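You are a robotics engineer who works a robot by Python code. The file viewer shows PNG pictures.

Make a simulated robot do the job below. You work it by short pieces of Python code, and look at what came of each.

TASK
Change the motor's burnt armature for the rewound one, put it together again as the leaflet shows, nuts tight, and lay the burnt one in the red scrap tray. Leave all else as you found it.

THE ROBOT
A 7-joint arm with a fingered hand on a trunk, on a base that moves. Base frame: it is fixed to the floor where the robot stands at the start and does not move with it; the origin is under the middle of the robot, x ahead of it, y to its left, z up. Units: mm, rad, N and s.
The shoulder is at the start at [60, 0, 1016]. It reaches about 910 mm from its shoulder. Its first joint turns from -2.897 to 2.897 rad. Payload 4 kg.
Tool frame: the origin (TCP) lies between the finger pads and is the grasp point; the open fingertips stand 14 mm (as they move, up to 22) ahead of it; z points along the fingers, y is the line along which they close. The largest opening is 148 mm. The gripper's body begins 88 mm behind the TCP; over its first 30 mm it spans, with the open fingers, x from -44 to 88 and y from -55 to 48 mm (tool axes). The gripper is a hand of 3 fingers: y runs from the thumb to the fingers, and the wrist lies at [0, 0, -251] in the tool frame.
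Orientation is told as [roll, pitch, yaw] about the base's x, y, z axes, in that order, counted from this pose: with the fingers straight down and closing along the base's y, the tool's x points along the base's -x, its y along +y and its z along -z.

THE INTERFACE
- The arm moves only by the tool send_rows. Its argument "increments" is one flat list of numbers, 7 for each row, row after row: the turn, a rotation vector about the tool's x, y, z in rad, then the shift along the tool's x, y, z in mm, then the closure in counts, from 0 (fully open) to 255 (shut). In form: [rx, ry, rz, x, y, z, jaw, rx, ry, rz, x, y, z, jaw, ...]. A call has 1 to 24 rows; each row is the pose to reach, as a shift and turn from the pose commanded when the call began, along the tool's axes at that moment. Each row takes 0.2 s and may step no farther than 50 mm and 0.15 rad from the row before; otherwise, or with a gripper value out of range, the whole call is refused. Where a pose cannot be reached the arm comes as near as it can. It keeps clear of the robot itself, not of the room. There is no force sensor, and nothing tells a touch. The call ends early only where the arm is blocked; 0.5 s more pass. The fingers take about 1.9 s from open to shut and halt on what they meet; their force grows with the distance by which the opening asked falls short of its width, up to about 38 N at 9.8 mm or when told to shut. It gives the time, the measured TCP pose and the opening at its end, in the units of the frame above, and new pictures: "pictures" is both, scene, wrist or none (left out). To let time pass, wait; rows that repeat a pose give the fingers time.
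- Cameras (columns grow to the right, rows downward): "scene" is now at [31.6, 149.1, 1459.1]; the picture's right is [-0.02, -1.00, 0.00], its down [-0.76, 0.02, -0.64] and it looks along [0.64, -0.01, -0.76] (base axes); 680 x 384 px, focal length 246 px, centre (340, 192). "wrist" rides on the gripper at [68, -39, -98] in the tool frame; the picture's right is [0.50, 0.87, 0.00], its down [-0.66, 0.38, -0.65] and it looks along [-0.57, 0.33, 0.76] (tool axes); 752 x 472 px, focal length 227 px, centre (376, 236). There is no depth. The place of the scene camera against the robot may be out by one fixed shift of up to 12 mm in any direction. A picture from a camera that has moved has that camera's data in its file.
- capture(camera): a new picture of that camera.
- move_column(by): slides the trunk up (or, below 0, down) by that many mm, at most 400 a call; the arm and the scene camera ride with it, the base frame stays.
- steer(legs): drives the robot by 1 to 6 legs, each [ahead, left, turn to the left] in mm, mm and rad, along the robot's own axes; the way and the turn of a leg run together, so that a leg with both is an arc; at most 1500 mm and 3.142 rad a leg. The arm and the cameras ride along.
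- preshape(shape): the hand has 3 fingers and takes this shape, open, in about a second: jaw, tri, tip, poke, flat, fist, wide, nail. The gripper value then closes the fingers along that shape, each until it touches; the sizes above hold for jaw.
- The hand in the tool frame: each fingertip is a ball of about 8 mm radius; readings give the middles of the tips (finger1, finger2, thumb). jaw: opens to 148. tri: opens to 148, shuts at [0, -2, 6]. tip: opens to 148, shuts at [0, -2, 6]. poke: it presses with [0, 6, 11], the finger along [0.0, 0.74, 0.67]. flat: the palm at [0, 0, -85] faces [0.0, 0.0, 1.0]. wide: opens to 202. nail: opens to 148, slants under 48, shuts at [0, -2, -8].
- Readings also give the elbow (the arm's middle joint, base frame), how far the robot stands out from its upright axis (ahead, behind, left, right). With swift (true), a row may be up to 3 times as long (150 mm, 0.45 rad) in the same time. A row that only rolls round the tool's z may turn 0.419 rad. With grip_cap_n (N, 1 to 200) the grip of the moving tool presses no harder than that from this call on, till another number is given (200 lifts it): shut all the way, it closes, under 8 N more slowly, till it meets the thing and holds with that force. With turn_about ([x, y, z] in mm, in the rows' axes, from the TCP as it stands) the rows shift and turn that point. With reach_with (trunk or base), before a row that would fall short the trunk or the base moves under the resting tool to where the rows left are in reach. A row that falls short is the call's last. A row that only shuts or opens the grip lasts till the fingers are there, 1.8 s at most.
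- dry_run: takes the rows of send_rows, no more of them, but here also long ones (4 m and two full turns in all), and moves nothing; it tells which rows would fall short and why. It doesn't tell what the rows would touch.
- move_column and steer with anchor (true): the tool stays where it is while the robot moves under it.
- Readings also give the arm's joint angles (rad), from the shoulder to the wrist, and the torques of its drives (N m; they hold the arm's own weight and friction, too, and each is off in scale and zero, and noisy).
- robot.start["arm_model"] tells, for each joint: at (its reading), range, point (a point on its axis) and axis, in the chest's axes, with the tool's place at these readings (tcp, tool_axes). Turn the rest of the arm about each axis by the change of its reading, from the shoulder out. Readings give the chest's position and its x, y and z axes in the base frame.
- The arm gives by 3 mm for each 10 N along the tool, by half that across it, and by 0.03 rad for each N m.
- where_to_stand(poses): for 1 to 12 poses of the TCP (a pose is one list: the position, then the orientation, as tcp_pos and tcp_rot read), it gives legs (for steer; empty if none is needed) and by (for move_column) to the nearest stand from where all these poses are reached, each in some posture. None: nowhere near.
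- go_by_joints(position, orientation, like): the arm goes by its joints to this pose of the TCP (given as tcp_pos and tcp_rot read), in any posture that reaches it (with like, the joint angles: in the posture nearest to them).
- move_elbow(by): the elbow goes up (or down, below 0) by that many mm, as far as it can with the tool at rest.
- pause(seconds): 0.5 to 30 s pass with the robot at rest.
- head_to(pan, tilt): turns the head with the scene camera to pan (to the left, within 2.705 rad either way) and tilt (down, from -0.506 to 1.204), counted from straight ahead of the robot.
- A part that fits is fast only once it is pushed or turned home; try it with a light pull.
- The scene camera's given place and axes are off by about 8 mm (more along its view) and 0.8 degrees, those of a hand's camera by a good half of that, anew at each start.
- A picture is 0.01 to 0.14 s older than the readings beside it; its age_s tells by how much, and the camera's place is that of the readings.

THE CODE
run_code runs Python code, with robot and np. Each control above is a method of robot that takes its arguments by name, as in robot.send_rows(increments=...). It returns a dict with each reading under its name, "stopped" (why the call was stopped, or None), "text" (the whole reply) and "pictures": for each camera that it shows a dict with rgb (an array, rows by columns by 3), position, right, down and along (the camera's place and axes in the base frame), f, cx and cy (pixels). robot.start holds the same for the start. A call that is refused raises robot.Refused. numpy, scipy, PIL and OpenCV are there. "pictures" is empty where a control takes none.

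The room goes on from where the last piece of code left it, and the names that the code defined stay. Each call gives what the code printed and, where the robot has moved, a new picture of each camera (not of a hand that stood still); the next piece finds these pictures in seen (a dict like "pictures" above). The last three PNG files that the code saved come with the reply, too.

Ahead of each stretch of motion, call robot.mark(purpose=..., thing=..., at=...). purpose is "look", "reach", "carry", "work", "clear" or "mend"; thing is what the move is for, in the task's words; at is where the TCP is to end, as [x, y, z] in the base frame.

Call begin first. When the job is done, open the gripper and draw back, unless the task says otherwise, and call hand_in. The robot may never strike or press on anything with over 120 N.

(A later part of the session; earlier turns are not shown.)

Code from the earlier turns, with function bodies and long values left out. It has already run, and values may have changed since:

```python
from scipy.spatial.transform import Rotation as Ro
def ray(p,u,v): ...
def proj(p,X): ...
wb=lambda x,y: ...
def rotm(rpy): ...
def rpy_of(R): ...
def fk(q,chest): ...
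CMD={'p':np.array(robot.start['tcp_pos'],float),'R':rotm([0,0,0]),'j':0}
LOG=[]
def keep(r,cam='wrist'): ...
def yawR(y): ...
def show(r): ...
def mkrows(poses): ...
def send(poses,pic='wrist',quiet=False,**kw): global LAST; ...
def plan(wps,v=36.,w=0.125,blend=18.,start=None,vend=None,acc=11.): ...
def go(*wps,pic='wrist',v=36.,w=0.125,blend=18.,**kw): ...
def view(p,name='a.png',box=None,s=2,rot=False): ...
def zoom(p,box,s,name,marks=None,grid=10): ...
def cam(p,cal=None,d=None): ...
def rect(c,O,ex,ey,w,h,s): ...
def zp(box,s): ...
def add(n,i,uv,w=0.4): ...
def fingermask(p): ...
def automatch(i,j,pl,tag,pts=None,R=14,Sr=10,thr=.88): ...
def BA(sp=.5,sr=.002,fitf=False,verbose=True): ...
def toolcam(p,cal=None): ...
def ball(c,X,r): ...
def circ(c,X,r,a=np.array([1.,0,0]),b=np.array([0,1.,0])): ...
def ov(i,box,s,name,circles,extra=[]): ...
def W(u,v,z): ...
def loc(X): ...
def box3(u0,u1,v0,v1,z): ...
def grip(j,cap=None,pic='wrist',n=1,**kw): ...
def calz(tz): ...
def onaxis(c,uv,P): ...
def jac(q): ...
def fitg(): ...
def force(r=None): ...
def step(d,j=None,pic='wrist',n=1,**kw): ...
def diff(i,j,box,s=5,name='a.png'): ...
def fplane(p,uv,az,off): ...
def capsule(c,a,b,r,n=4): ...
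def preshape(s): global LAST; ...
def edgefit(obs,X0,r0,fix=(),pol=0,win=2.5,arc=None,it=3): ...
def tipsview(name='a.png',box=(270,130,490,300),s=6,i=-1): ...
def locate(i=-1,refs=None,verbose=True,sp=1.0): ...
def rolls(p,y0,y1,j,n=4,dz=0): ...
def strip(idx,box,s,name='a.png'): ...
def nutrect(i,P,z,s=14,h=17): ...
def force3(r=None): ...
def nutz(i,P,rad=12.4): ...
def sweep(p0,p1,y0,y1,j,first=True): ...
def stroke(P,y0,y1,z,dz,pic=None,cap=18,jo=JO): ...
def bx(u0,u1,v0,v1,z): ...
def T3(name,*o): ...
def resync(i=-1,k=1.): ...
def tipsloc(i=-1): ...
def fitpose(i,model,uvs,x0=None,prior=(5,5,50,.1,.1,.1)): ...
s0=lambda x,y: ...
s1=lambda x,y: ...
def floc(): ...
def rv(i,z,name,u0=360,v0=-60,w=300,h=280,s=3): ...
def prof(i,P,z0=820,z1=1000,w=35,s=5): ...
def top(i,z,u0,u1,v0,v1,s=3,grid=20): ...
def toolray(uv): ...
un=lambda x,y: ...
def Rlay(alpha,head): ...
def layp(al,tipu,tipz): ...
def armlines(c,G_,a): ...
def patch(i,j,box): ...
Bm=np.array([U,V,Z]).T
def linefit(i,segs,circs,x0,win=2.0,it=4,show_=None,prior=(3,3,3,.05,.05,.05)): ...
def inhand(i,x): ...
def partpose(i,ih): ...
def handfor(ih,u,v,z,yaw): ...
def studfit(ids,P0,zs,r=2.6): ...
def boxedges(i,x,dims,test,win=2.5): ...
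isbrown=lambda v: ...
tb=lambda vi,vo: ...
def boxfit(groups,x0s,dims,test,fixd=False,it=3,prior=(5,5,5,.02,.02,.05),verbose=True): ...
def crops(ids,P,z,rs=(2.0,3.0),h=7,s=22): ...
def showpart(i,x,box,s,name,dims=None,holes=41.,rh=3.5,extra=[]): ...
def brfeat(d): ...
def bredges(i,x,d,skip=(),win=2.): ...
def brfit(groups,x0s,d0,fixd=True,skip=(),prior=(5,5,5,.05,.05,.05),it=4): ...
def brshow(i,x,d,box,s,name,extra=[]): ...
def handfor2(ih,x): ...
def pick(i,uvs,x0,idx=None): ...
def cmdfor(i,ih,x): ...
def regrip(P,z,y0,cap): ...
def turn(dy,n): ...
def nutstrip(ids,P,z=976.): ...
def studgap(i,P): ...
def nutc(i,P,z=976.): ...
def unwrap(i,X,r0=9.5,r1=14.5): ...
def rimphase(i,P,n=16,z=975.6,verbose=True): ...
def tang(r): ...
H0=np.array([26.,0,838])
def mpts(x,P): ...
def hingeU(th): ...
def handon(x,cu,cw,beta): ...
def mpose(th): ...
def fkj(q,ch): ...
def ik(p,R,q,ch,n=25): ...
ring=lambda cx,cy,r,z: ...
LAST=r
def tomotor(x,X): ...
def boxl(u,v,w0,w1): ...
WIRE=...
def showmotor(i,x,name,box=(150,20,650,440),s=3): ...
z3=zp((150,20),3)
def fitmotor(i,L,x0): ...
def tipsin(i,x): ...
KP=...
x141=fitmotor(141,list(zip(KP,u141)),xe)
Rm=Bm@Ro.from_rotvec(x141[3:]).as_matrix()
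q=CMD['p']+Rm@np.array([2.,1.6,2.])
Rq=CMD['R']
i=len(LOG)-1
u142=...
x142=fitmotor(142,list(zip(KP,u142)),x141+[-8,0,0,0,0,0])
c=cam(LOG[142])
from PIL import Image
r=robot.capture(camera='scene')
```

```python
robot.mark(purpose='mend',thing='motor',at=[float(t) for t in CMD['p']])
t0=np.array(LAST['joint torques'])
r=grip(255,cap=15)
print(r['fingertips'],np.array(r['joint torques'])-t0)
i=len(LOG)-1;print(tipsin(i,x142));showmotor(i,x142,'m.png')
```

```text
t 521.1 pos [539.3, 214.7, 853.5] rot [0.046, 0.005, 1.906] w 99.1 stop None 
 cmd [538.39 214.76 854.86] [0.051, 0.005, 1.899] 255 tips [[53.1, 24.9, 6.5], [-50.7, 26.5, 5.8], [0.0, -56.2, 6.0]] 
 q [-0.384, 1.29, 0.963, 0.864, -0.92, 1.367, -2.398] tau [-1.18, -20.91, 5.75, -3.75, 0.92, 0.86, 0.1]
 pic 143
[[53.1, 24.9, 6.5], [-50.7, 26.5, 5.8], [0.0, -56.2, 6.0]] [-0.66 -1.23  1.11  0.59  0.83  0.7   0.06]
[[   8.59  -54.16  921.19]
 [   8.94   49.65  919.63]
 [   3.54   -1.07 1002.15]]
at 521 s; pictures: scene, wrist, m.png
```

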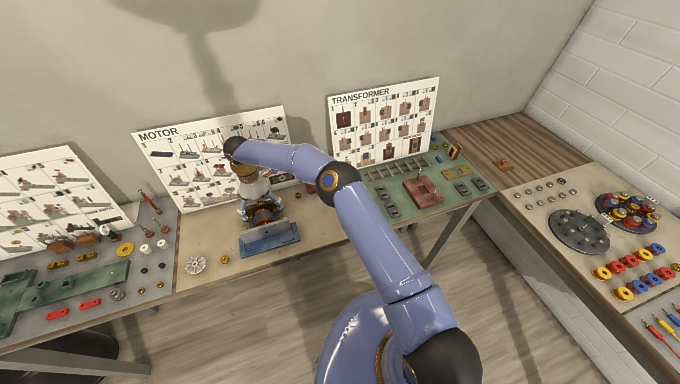

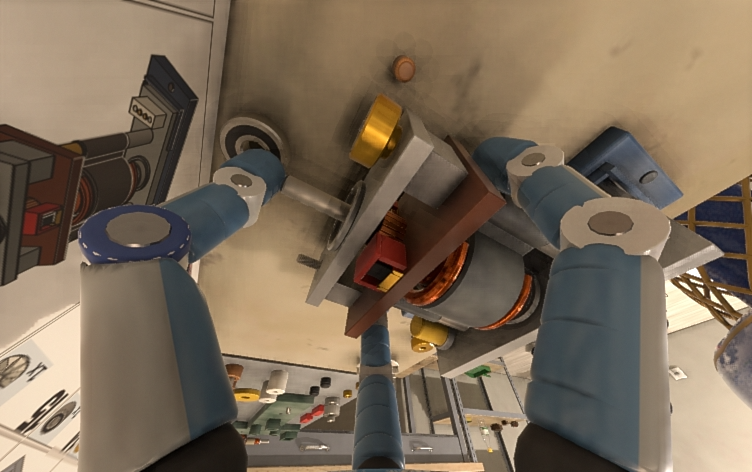

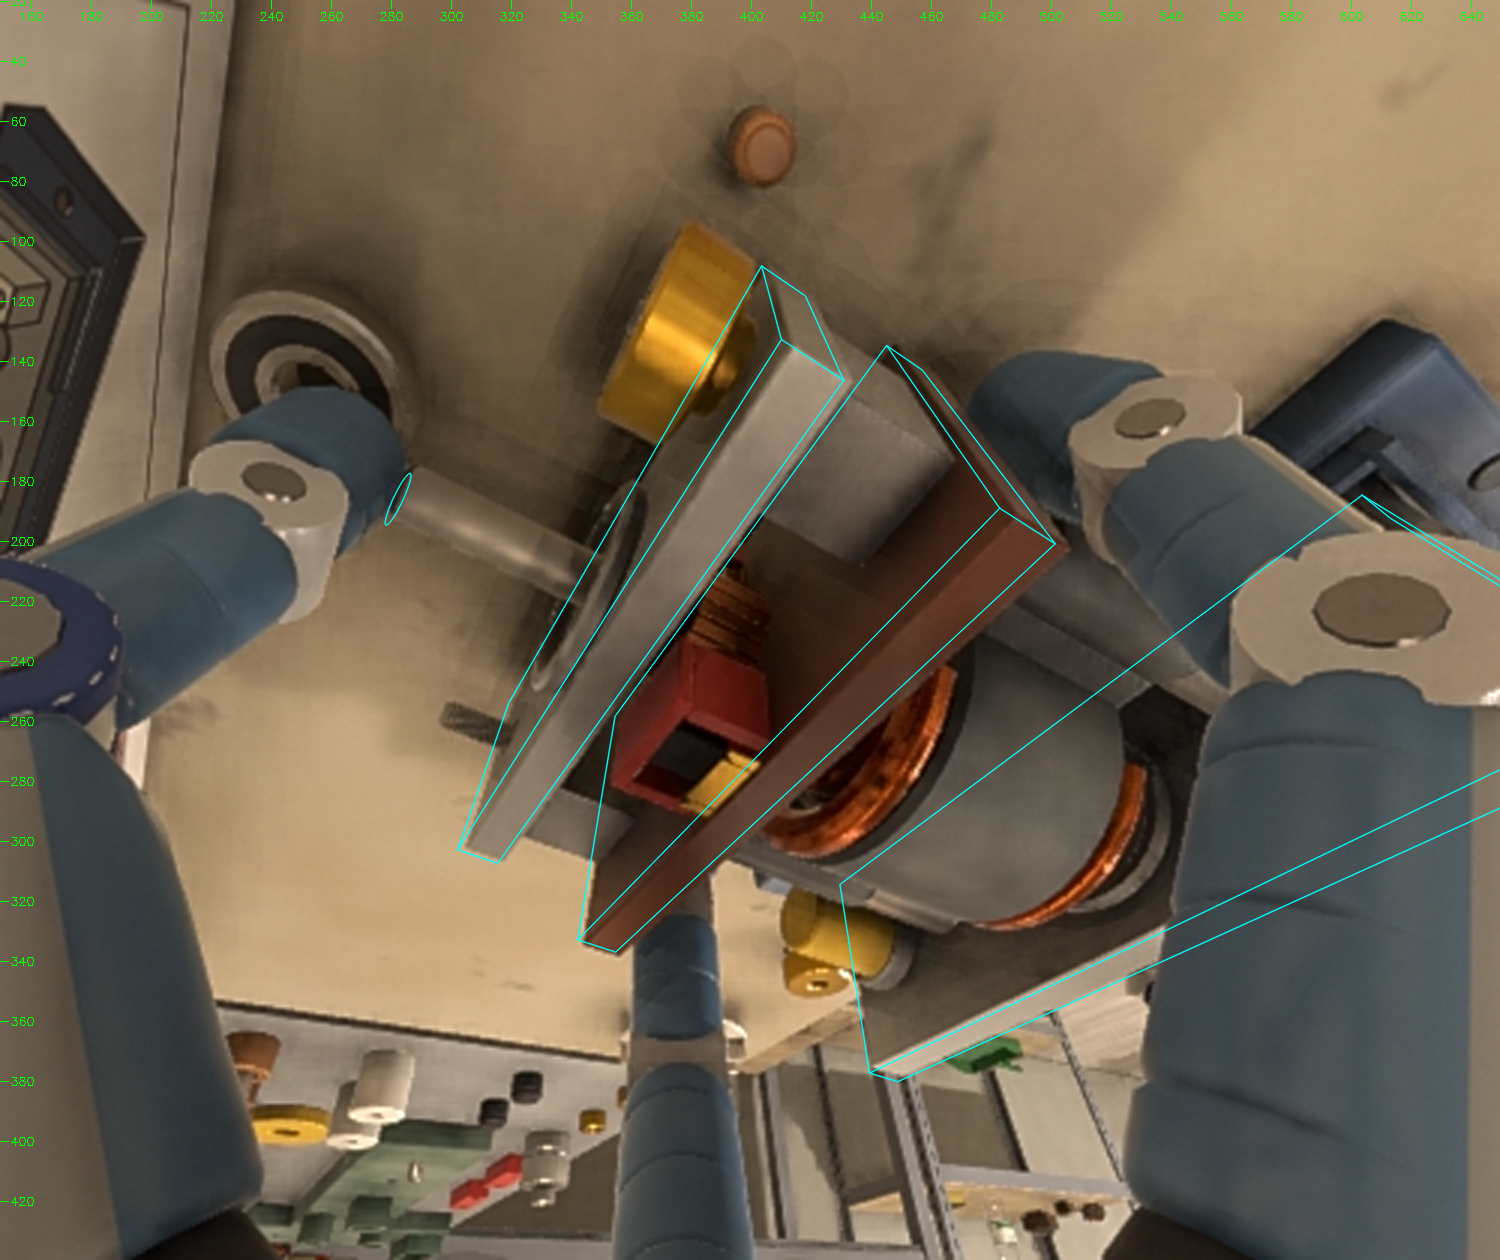

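```python
zoom(LOG[143],(290,95,520,390),4,'m.png',None,grid=10)
print(WIRE)
```

```text
[[(-26, -75.5, 847), (-26, 75.5, 847), (26, 75.5, 847), (26, -75.5, 847), (-26, -75.5, 847)], [(-26, -75.5, 847), (-26, -75.5, 838), (-26, 75.5, 838), (-26, 75.5, 847)], [(-26, -75.5, 838), (26, -75.5, 838), (26, -75.5, 847)], [(-29.6, -51.56, 936.5), (-29.6, 51.56, 936.5), (29.6, 51.56, 936.5), (29.6, -51.56, 936.5), (-29.6, -51.56, 936.5)], [(-29.6, -51.56, 936.5), (-29.6, -51.56, 928.6), (-29.6, 51.56, 928.6), (-29.6, 51.56, 936.5)], [(-29.6, -51.56, 928.6), (29.6, -51.56, 928.6), (29.6, -51.56, 936.5)], [(-19.9, -51.9, 962.7), (-19.9, 51.9, 962.7), (19.9, 51.9, 962.7), (19.9, -51.9, 962.7), (-19.9, -51.9, 962.7)], [(-19.9, -51.9, 962.7), (-19.9, -51.9, 954.8), (-19.9, 51.9, 954.8), (-19.9, 51.9, 962.7)], [(-19.9, -51.9, 954.8), (19.9, -51.9, 954.8), (19.9, -51.9, 962.7)], [(np.float64(4.4), np.float64(0.0), 995.5), (np.float64(4.160329877339367), np.float64(1.432360049609528), 995.5), (np.float64(3.467429403764814), np.float64(2.7086774134080986), 995.5), (np.float64(2.396783825409625), np.float64(3.689908846334121), 995.5), (np.float64(1.065030304587643), np.float64(4.269158049347665), 995.5), (np.float64(-0.3827486452060721), np.float64(4.383321055386306), 995.5), (np.float64(-1.7888305882976379), np.float64(4.019960836422506), 995.5), (np.float64(-3.0000356011544813), np.float64(3.21866220529674), 995.5), (np.float64(-3.884413841049979), np.float64(2.066719408013423), 995.5), (np.float64(-4.345620289241335), np.float64(0.6896262043557022), 995.5), (np.float64(-4.333410670269508), np.float64(-0.7625955433874357), 995.5), (np.float64(-3.849115111805685), np.float64(-2.1317393968468834), 995.5), (np.float64(-2.9454932392594215), np.float64(-3.268649503614152), 995.5), (np.float64(-1.720986491281629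), np.float64(-4.049469779715136), 995.5), (np.float64(-0.30899381445712365), np.float64(-4.3891369109002785), 995.5), (np.float64(1.1366609466457034), np.float64(-4.250647232171883), 995.5), (np.float64(2.458486767518476), np.float64(-3.649087942751799), 995.5), (np.float64(3.5124826678772956), np.float64(-2.6499934920413675), 995.5), (np.float64(4.183825317393613), np.float64(-1.362206193473014), 995.5), (np.float64(4.399378000087027), np.float64(0.07398116213113874), 995.5)]]
at 521 s; pictures: m.png
```

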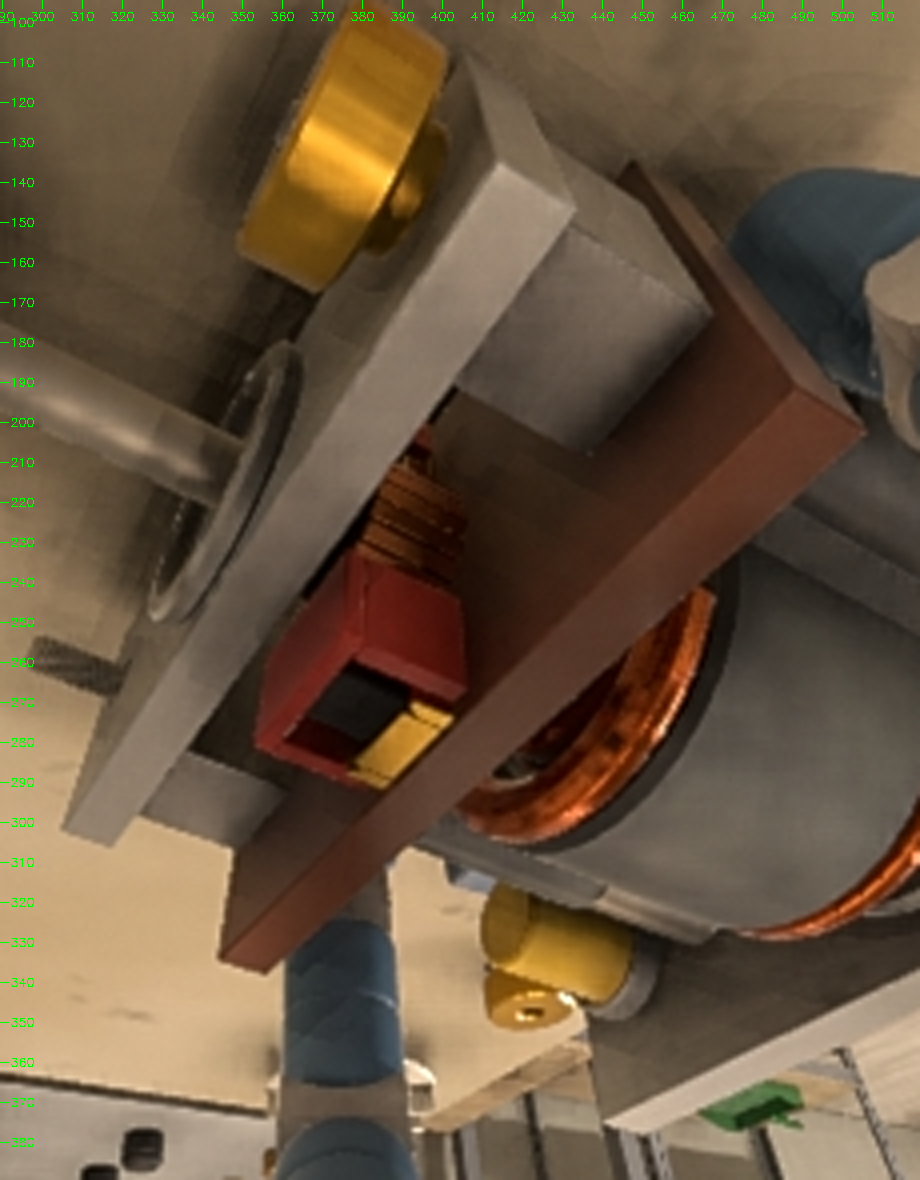

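```python
z4=zp((290,95,520,390),4)
uv=[z4(*p) for p in [(497,162),(575,208),(62,829),(111,847),(798,389),(866,429),(218,959),(266,974),(621,178),(634,159),(606,1125)]]
x143=fitmotor(143,[m for k,m in enumerate(zip(KP,uv)) if k!=8],x142)
print(tipsin(143,x143))
def relhand(i,x,cmd=False):
    p=LOG[i];Rm=Bm@Ro.from_rotvec(x[3:]).as_matrix()
    T,R=(p['cp'],p['cR']) if cmd else (p['tp'],rotm(p['tr']))
    return tomotor(x,T),Rm.T@R
HP,HR=relhand(143,x143);print(HP,HR)
def hand_at(x): return mpts(x,HP),Bm@Ro.from_rotvec(x[3:]).as_matrix()@HR
for th in np.radians([96,85,70,55,40,25,10,0]):
    x=mpose(th);p,R=hand_at(x);print(round(np.degrees(th)),x[:3],loc(p),p,np.round(rpy_of(R),3))
```

```text
motor [  8.55   0.62 836.03] [-0.0172, 1.629, 0.0163] err 7.19
[[   8.81  -53.24  920.06]
 [   8.62   50.56  918.99]
 [   7.57   -0.56 1001.42]]
[  2.26  -0.24 945.16] [[-0.    0.01  1.  ]
 [-1.    0.01 -0.  ]
 [-0.01 -1.    0.01]]
96 [ 13.    0.  838.7] [122.05  -0.24 851.11] [545.12 213.56 851.11] [0.09 0.01 1.89]
85 [ 17.53   0.   838.7 ] [122.21  -0.24 871.69] [545.27 213.61 871.69] [-0.1   0.    1.88]
70 [ 18.04   0.   838.7 ] [110.62  -0.24 897.66] [534.26 209.97 897.66] [-0.36  0.    1.88]
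55 [ 19.36   0.   838.7 ] [ 93.52  -0.24 919.61] [518.02 204.61 919.61] [-0.62  0.    1.88]
40 [ 22.3   0.  838.7] [ 73.    -0.24 936.05] [498.54 198.17 936.05] [-0.89 -0.    1.88]
25 [ 24.17   0.   838.7 ] [ 47.94  -0.24 945.85] [474.74 190.31 945.85] [-1.15 -0.    1.88]
10 [ 25.62   0.   838.7 ] [ 20.84  -0.24 948.35] [449.02 181.81 948.35] [-1.41 -0.    1.88]
0 [ 26.5   0.  838.7] [  2.76  -0.24 945.86] [431.84 176.14 945.86] [-1.58 -0.01  1.89]
at 521 s; pictures: none, as the robot has not moved
```

```python
uv[8]=z4(634,159)
x143=fitmotor(143,[m for k,m in enumerate(zip(KP,uv)) if k!=9],x142)
print(tipsin(143,x143));showmotor(143,x143,'m.png')
HP,HR=relhand(143,x143);print(HP,HR.round(3).tolist())
q=np.array(LAST['joint angles']);ch=np.array(LAST['chest position'])
poses=[]
for th in np.radians([90,85,78,70,62,55,48,40,32,25,18,10,5,0]):
    x=mpose(th);p,R=hand_at(x);q,e,pt=ik(p,R,q,ch);poses.append((p,R,255))
    print(round(np.degrees(th)),loc(p),np.round(rpy_of(R),3),q.round(2),round(e,1),'wrist',loc(pt[5]).round(0),'elbow',pt[3].round(0))
print(robot.dry_run(increments=mkrows(poses))['text'])
```

```text
motor [  6.33   0.51 840.82] [-0.0229, 1.676, 0.0081] err 1.55
[[   9.93  -53.14  921.98]
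 [   8.94   50.67  920.69]
 [   4.43   -0.33 1003.08]]
[  1.77  -0.15 946.63] [[0.004, 0.059, 0.998], [-1.0, 0.004, 0.003], [-0.003, -0.998, 0.059]]
90 [121.63  -0.15 862.93] [-0.06 -0.    1.89] [-0.32  1.21  0.96  1.04 -0.97  1.24 -2.29] 0.0 wrist [ 107.   -1. 1113.] elbow [ 376.  -69. 1185.]
85 [123.64  -0.15 872.31] [-0.15 -0.    1.89] [-0.29  1.15  0.95  1.16 -1.03  1.15 -2.2 ] 0.0 wrist [  87.   -1. 1120.] elbow [ 374.  -81. 1204.]
78 [118.91  -0.15 884.99] [-0.27 -0.    1.89] [-0.26  1.05  0.93  1.35 -1.12  1.02 -2.05] 0.0 wrist [  52.   -1. 1127.] elbow [ 366.  -94. 1235.]
70 [111.83  -0.15 898.62] [-0.41 -0.01  1.89] [-0.26  0.94  0.87  1.54 -1.25  0.88 -1.85] 0.0 wrist [  12.   -1. 1129.] elbow [ 349. -101. 1267.]
62 [103.09  -0.15 911.09] [-0.55 -0.01  1.89] [-0.3   0.82  0.79  1.7  -1.42  0.76 -1.6 ] 0.0 wrist [ -28.   -1. 1125.] elbow [ 325.  -99. 1298.]
55 [ 94.44  -0.15 920.86] [-0.67 -0.01  1.89] [-0.36  0.73  0.69  1.83 -1.61  0.71 -1.33] 0.0 wrist [ -61.   -1. 1117.] elbow [ 302.  -91. 1318.]
48 [ 85.46  -0.15 929.39] [-0.79 -0.01  1.89] [-0.43  0.68  0.62  1.94 -1.84  0.73 -1.05] 0.0 wrist [ -93.   -1. 1105.] elbow [ 284.  -83. 1330.]
40 [ 73.57  -0.15 937.49] [-0.93 -0.01  1.89] [-0.49  0.66  0.59  2.05 -2.07  0.85 -0.79] 0.0 wrist [-128.   -1. 1087.] elbow [ 274.  -74. 1334.]
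32 [ 60.39  -0.15 943.66] [-1.07 -0.01  1.89] [-0.56  0.67  0.54  2.14 -2.22  1.02 -0.59] 0.0 wrist [-160.   -1. 1064.] elbow [ 267.  -60. 1332.]
25 [ 48.11  -0.15 947.39] [-1.19 -0.01  1.89] [-0.66  0.7   0.47  2.2  -2.31  1.18 -0.45] 0.0 wrist [-185.   -1. 1040.] elbow [ 260.  -40. 1325.]
18 [ 35.4   -0.15 949.5 ] [-1.32 -0.    1.89] [-0.8   0.73  0.35  2.24 -2.35  1.33 -0.31] 0.0 wrist [-207.   -1. 1013.] elbow [ 246.  -12. 1314.]
10 [ 20.62  -0.15 949.89] [-1.46 -0.    1.89] [-1.    0.8   0.17  2.26 -2.34  1.48 -0.15] 0.0 wrist [-228.   -1.  979.] elbow [ 220.   27. 1295.]
5 [ 11.39  -0.15 949.03] [-1.54 -0.    1.89] [-1.19  0.86 -0.    2.25 -2.28  1.52 -0.01] 0.0 wrist [-239.   -1.  956.] elbow [ 185.   59. 1278.]
0 [  2.27  -0.15 947.33] [-1.63 -0.    1.89] [-1.38  0.95 -0.18  2.24 -2.19  1.54  0.12] 0.0 wrist [-248.   -1.  932.] elbow [ 143.   88. 1254.]
every row is in reach
fingertips at the last pose, as now bent (base frame): [[455.0, 129.0, 923.0], [423.0, 226.0, 922.0], [434.0, 177.0, 1005.0]]
at 523 s; pictures: scene, wrist, m.png
```

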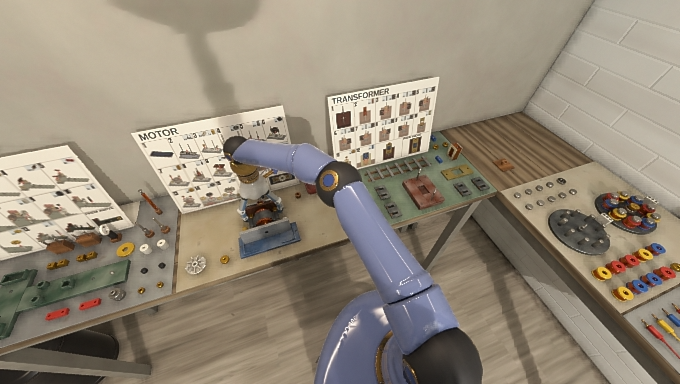

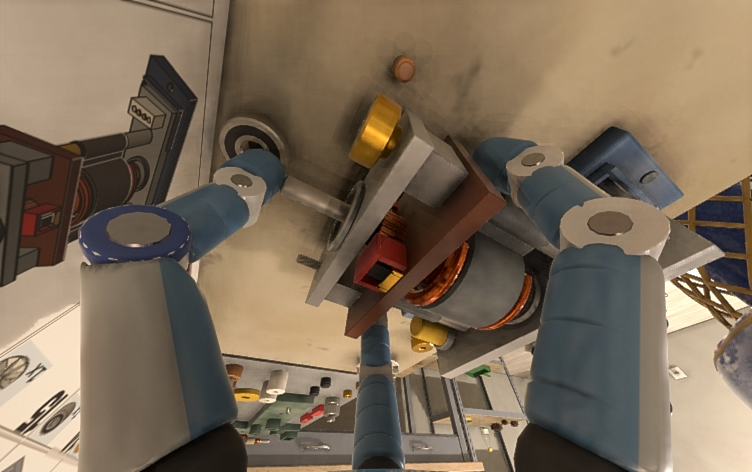

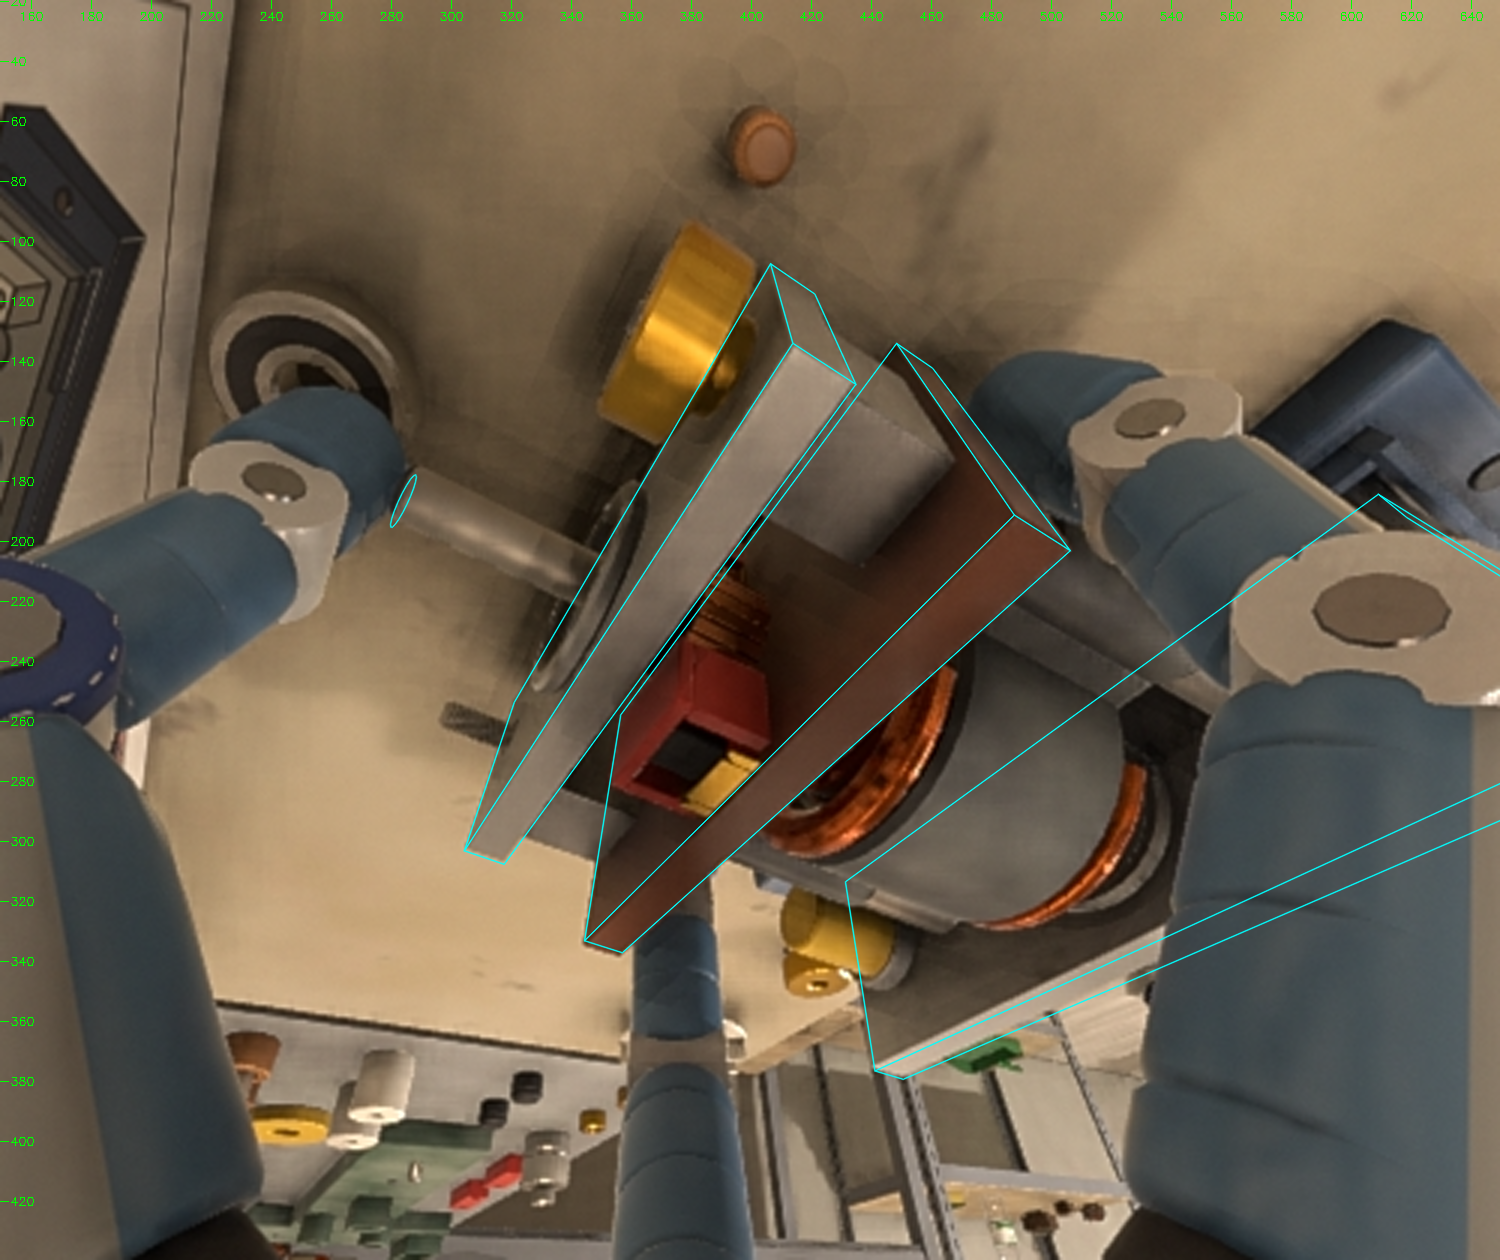

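```python
def arc(x0,x1,n,fn=None):
    out=[]
    for k in range(1,n+1):
        s=k/n;s=s*s*(3-2*s)*.7+.3*s;x=x0+(x1-x0)*s
        if fn: x=fn(x,s)
        p,R=hand_at(x);out.append((p,R,255))
    return out
HP,HR=relhand(143,x143,cmd=True)
HPm,HRm=relhand(143,x143)
HP0,HR0=HP.copy(),HR.copy()
x1=mpose(np.radians(72));x1[2]=839.5
rows=arc(x143,x1,14)
robot.mark(purpose='mend',thing='motor',at=[float(t) for t in rows[-1][0]])
t0=np.array(LAST['joint torques'])
r=send(rows);i=len(LOG)-1
def guess(i):
    p=LOG[i];Rm=rotm(p['tr'])@HRm.T;rv=Ro.from_matrix(Bm.T@Rm).as_rotvec()
    return np.r_[loc(p['tp'])-Ro.from_rotvec(rv).apply(HPm-H0),rv]
xg=guess(i);print(x1,xg);showmotor(i,xg,'m.png')
```

```text
t 526.5 pos [538.1, 209.5, 893.8] rot [-0.375, -0.003, 1.887] w 96.0 stop None 
 cmd [535.86 210.97 897.01] [-0.369, -0.007, 1.882] 255 tips [[49.5, 28.7, 5.7], [-49.2, 29.3, 6.2], [0.0, -53.5, 5.1]] 
 q [-0.257, 0.958, 0.881, 1.503, -1.21, 0.902, -1.899] tau [-0.24, -20.86, 7.48, -8.2, -0.64, -0.32, 0.02]
 pic 144
[ 17.94   0.   839.5    0.     1.26   0.  ] [ 18.38  -1.76 837.04  -0.     1.26  -0.  ]
at 526 s; pictures: scene, wrist, m.png
```

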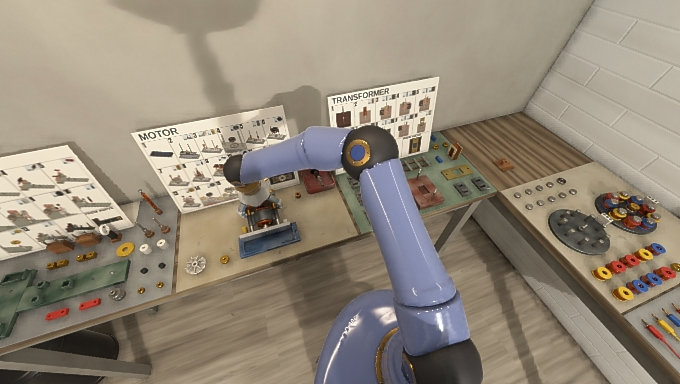

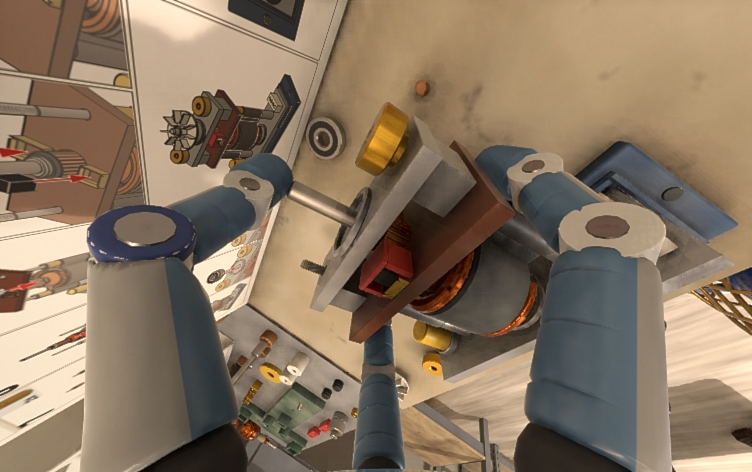

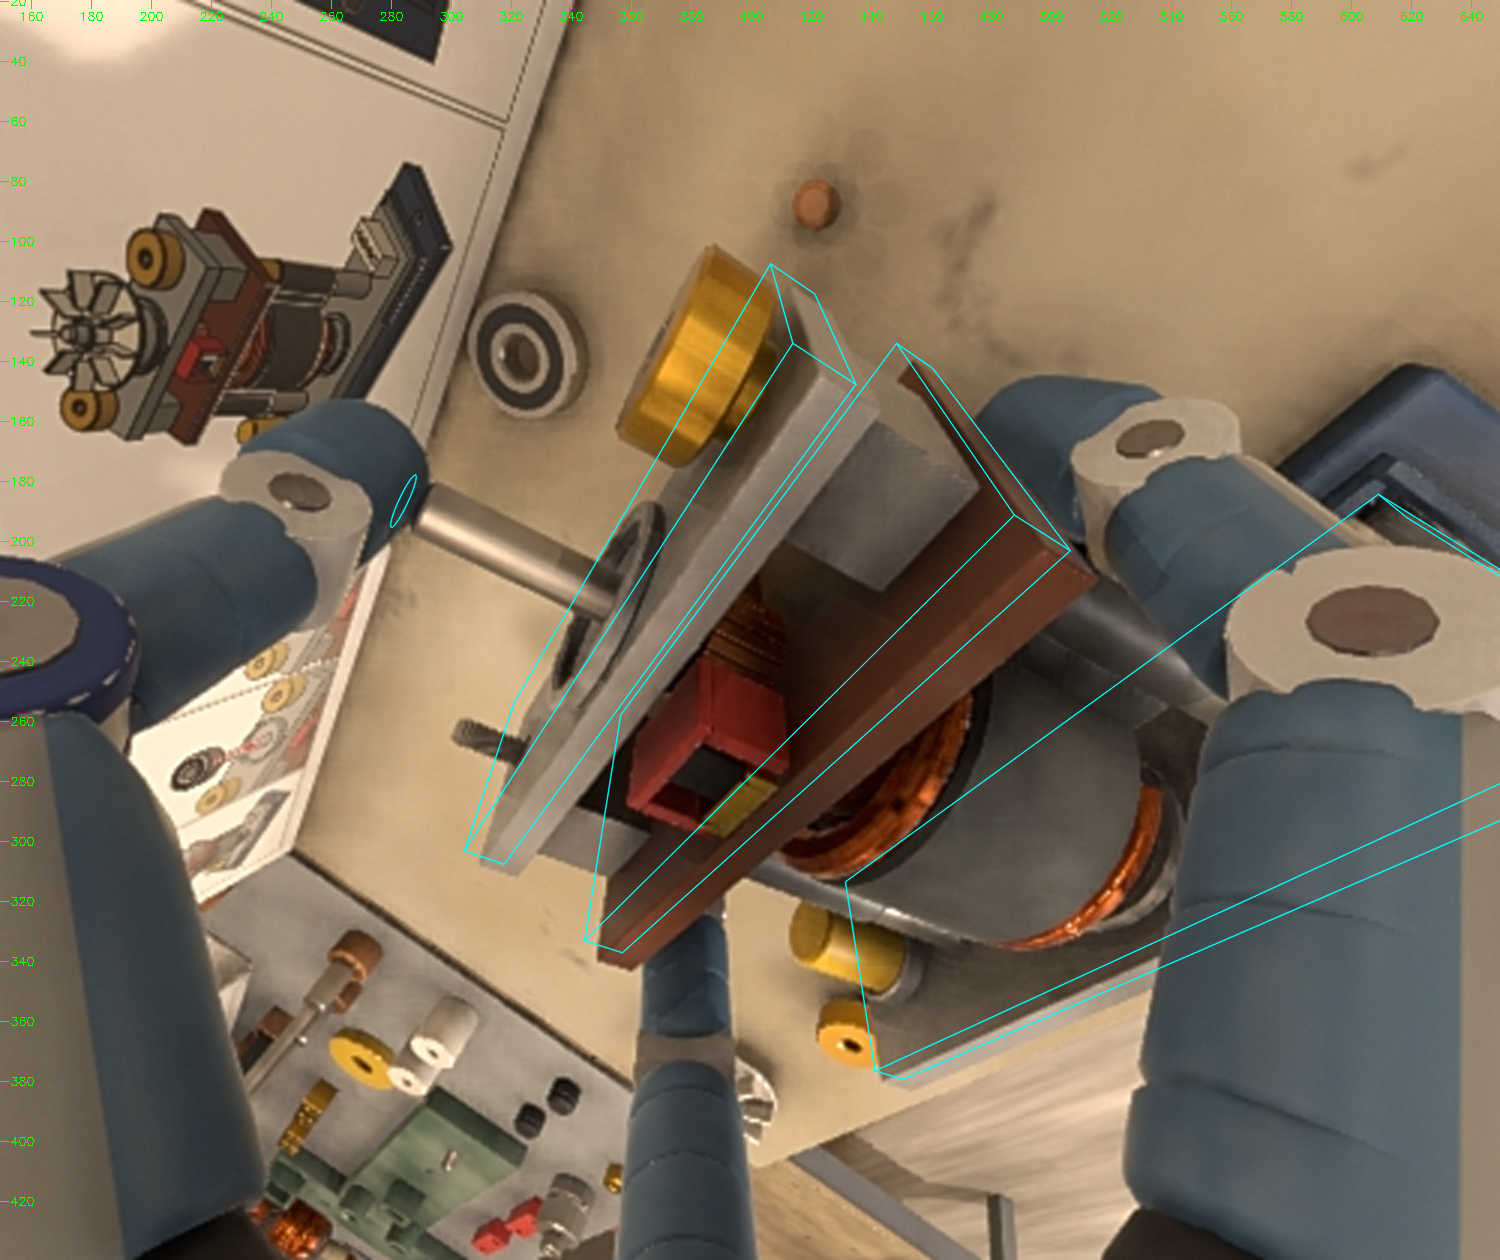

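```python
locate(144)
zoom(LOG[144],(290,95,520,390),4,'m.png',None,grid=10)
zoom(LOG[144],(560,125,752,320),6,'b.png',None,grid=10)
```

```text
pic 144 n 146 err 0.54 TCP loc [113.47  -0.05 894.14] minus cmd [ 1.02 -0.26 -2.87] rpy [-0.377, -0.0071, 1.8854]
at 526 s; pictures: m.png, b.png
```

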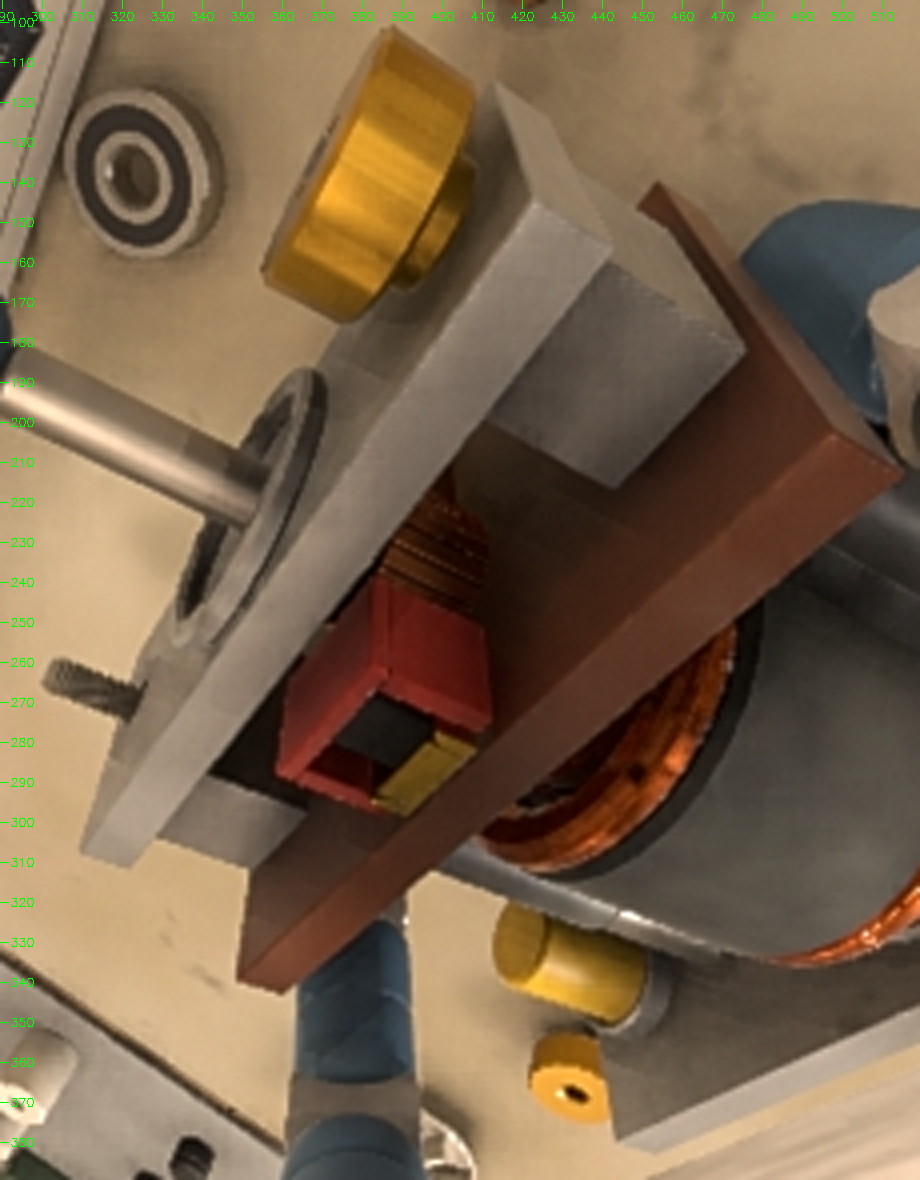

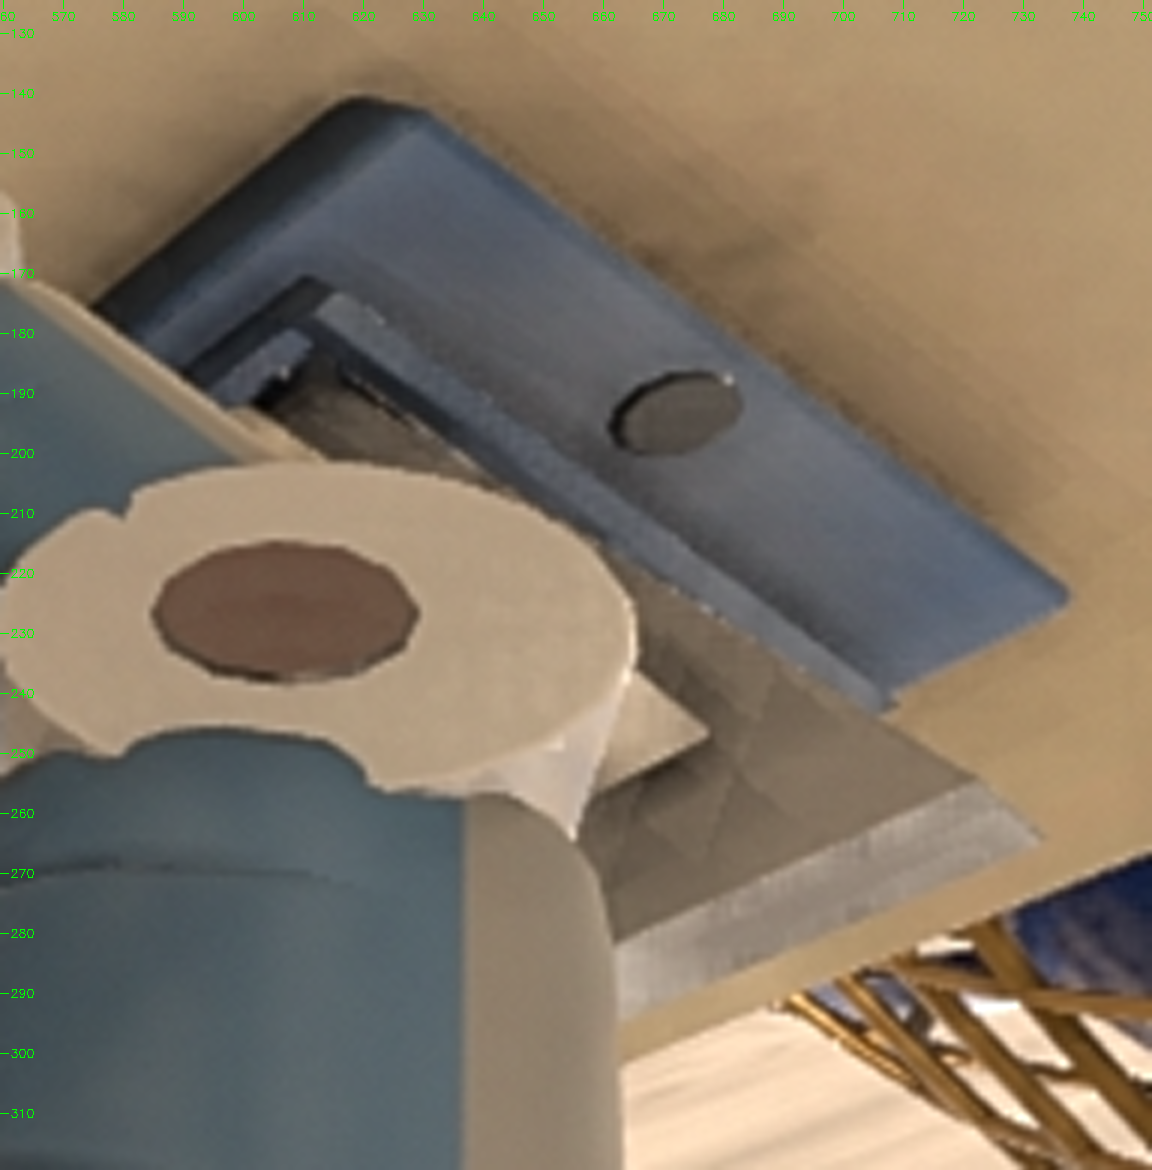

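```python
z6=zp((560,125,752,320),6)
L=list(zip(KP[:8],[z4(*p) for p in [(534,200),(612,246),(80,850),(130,869),(836,432),(904,472),(236,978),(283,994)]]))
L+=[(KP[8],z4(637,207)),(KP[9],z4(658,181)),(KP[10],z4(616,1139)),((-26,75.5,838),z4(654,1154)),((-26,-75.5,847),z6(973,778)),((-26,-75.5,838),z6(1046,838)),((19.9,-51.9,962.7),z4(495,83))]
L=[m for k,m in enumerate(L) if k not in(8,9)]+[(KP[9],z4(658,181))]
x144=fitmotor(144,L,guess(144));c=cam(LOG[144])
print(np.round(proj(c,mpts(x144,[m[0] for m in L]))-[m[1] for m in L],1).tolist())
print(tipsin(144,x144),np.degrees(x144[4]))
showmotor(144,x144,'m.png',box=(270,80,752,400),s=3)
```

```text
motor [ 15.6    0.34 837.16] [-0.0006, 1.235, -0.0003] err 10.05
[[-1.5, -1.4], [0.2, 0.5], [-1.6, 2.5], [-0.7, 1.9], [-1.6, -1.7], [-0.2, -0.3], [0.2, -0.1], [1.1, -0.4], [1.2, -0.9], [1.0, -2.2], [0.3, 0.9], [-1.7, -0.2], [-3.0, -3.1], [10.0, 6.2]]
[[  11.61  -49.71  920.4 ]
 [  11.56   49.    920.49]
 [   7.34   -0.79 1002.84]] 70.76155060562118
at 526 s; pictures: m.png
```

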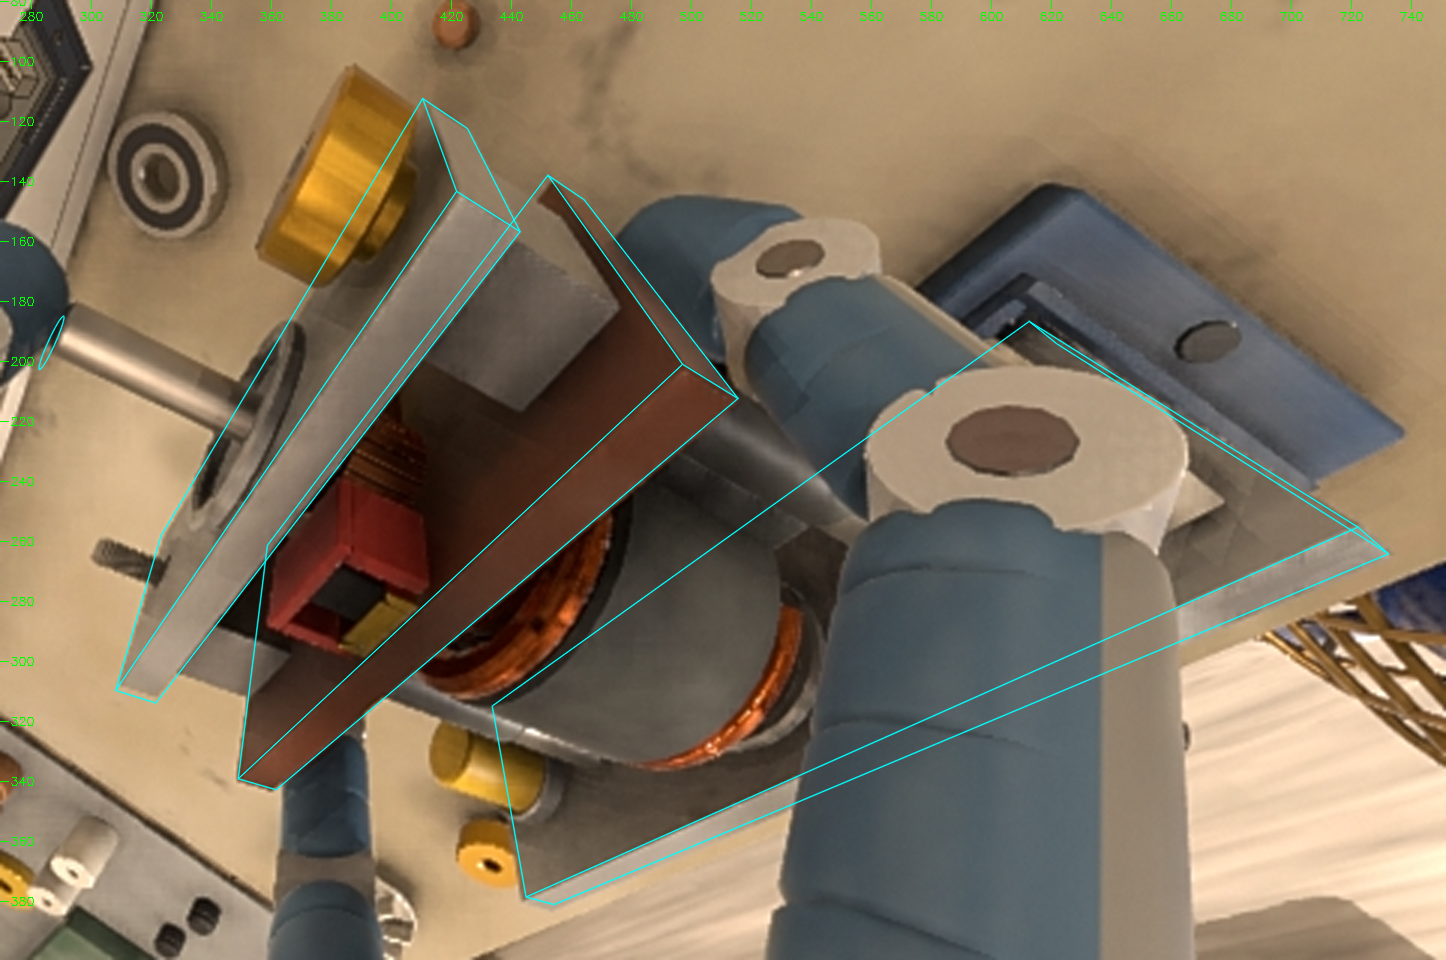

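```python
L[-1]=(KP[8],z4(658,181))
x144=fitmotor(144,L,guess(144));c=cam(LOG[144])
print(np.round(proj(c,mpts(x144,[m[0] for m in L]))-[m[1] for m in L],1).tolist())
print(tipsin(144,x144),np.degrees(x144[4]))
GU=[np.array([W(*p) for p in [(26.5,-76.7,843.3),(-26.5,-76.7,843.3),(-26.5,76.7,843.3),(26.5,76.7,843.3),(26.5,-76.7,843.3)]])]
def showm(i,x,name,box=(270,80,752,400),s=3):
    c=cam(LOG[i]);zoom(LOG[i],box,s,name,[proj(c,mpts(x,L)) for L in WIRE]+[proj(c,g) for g in GU],grid=20)
showm(144,x144,'m.png',(560,125,752,320),6)
```

```text
motor [ 14.42   0.84 837.25] [0.0032, 1.2456, 0.0009] err 2.46
[[-0.0, -1.0], [1.3, 0.9], [-0.5, 1.7], [0.3, 1.3], [-1.4, -1.8], [-0.0, -0.4], [0.9, -0.6], [1.7, -0.7], [1.4, 0.2], [1.3, -0.9], [0.4, 2.5], [-1.4, 1.5], [-1.3, -1.7], [-0.8, -0.6]]
[[  11.05  -49.97  921.45]
 [  11.3    48.73  921.32]
 [   6.05   -0.86 1003.73]] 71.3684044180876
at 526 s; pictures: m.png
```

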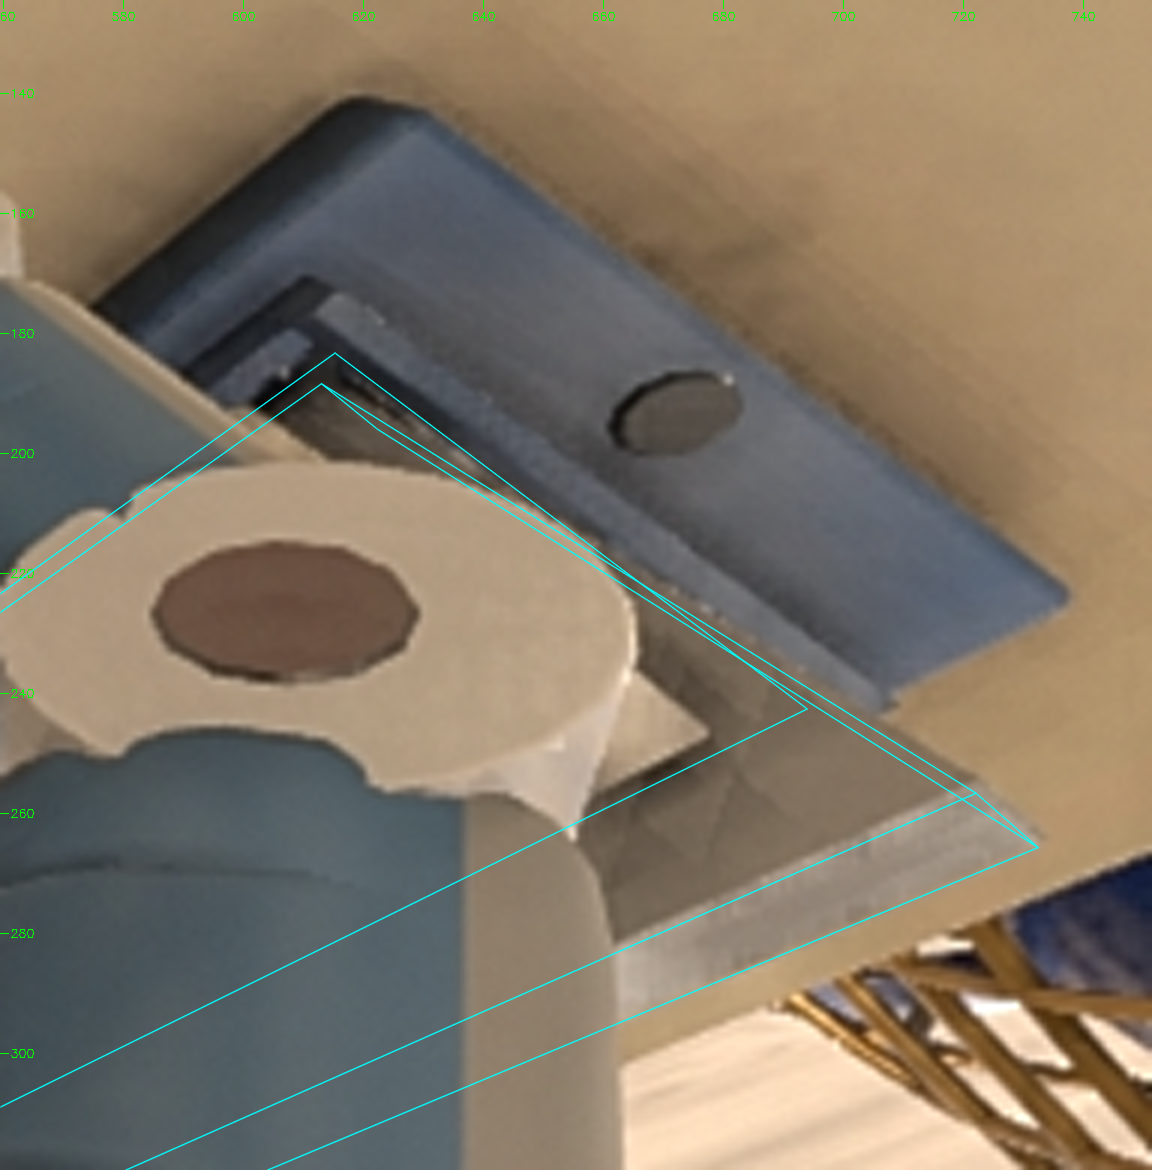

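```python
def arc2(i,xc,x1,off1,n):
    global HP,HR,HPm,HRm
    HP,HR=relhand(i,xc);HPm,HRm=HP.copy(),HR.copy()
    p=LOG[i];off0=CMD['p']-p['tp'];dR0=Ro.from_matrix(CMD['R']@rotm(p['tr']).T).as_rotvec();out=[]
    e0=xc[0]-hingeU(xc[4]);e1=x1[0]-hingeU(x1[4])
    for k in range(1,n+1):
        s=k/n;s=s*s*(3-2*s)*.7+.3*s;x=xc+(x1-xc)*s;x[0]=hingeU(x[4])+e0+(e1-e0)*s
        P_,R=hand_at(x);out.append((P_+off0*(1-s)+Bm@np.array(off1)*s,Ro.from_rotvec(dR0*(1-s)).as_matrix()@R,255))
    return out
xc=np.array([15.5,-1.0,837.8,0,1.2456,0]);x1=np.array([hingeU(np.radians(40))+.5,-.5,837.8,0,np.radians(40),0])
rows=arc2(144,xc,x1,(1.,0,1.8),15)
print(np.round([loc(r_[0]) for r_ in rows],1).tolist())
robot.mark(purpose='mend',thing='motor',at=[float(t) for t in rows[-1][0]])
r=send(rows);i=len(LOG)-1;locate(i)
xg=guess(i);print(x1,xg);showm(i,xg,'m.png')
```

```text
[[111.8, 0.2, 898.5], [110.6, 0.1, 900.9], [109.1, -0.0, 903.8], [107.1, -0.1, 907.3], [104.8, -0.2, 911.1], [102.1, -0.4, 915.0], [99.1, -0.5, 919.0], [96.3, -0.7, 922.8], [93.4, -0.8, 926.3], [90.3, -0.9, 929.5], [87.3, -1.1, 932.3], [84.5, -1.2, 934.7], [82.1, -1.3, 936.5], [80.1, -1.3, 937.9], [78.9, -1.4, 938.7]]
t 529.8 pos [504.5, 200.3, 938.2] rot [-0.926, -0.004, 1.89] w 93.7 stop None 
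 cmd [504.46 198.92 938.75] [-0.922, -0.004, 1.889] 255 tips [[49.7, 30.6, 6.3], [-49.2, 31.0, 5.9], [0.4, -51.7, 6.3]] 
 q [-0.398, 0.7, 0.691, 2.032, -2.072, 0.89, -0.852] tau [1.18, -19.47, 3.63, -9.03, -1.86, 2.27, 0.02]
 pic 145
 pic 145 n 528 err 0.38 TCP loc [ 80.82  -0.86 938.25] minus cmd [ 1.97  0.53 -0.5 ] rpy [-0.9277, -0.0026, 1.8899]
[ 22.8  -0.5 837.8   0.    0.7   0. ] [ 24.62   0.74 838.86  -0.     0.69   0.  ]
at 530 s; pictures: scene, wrist, m.png
```

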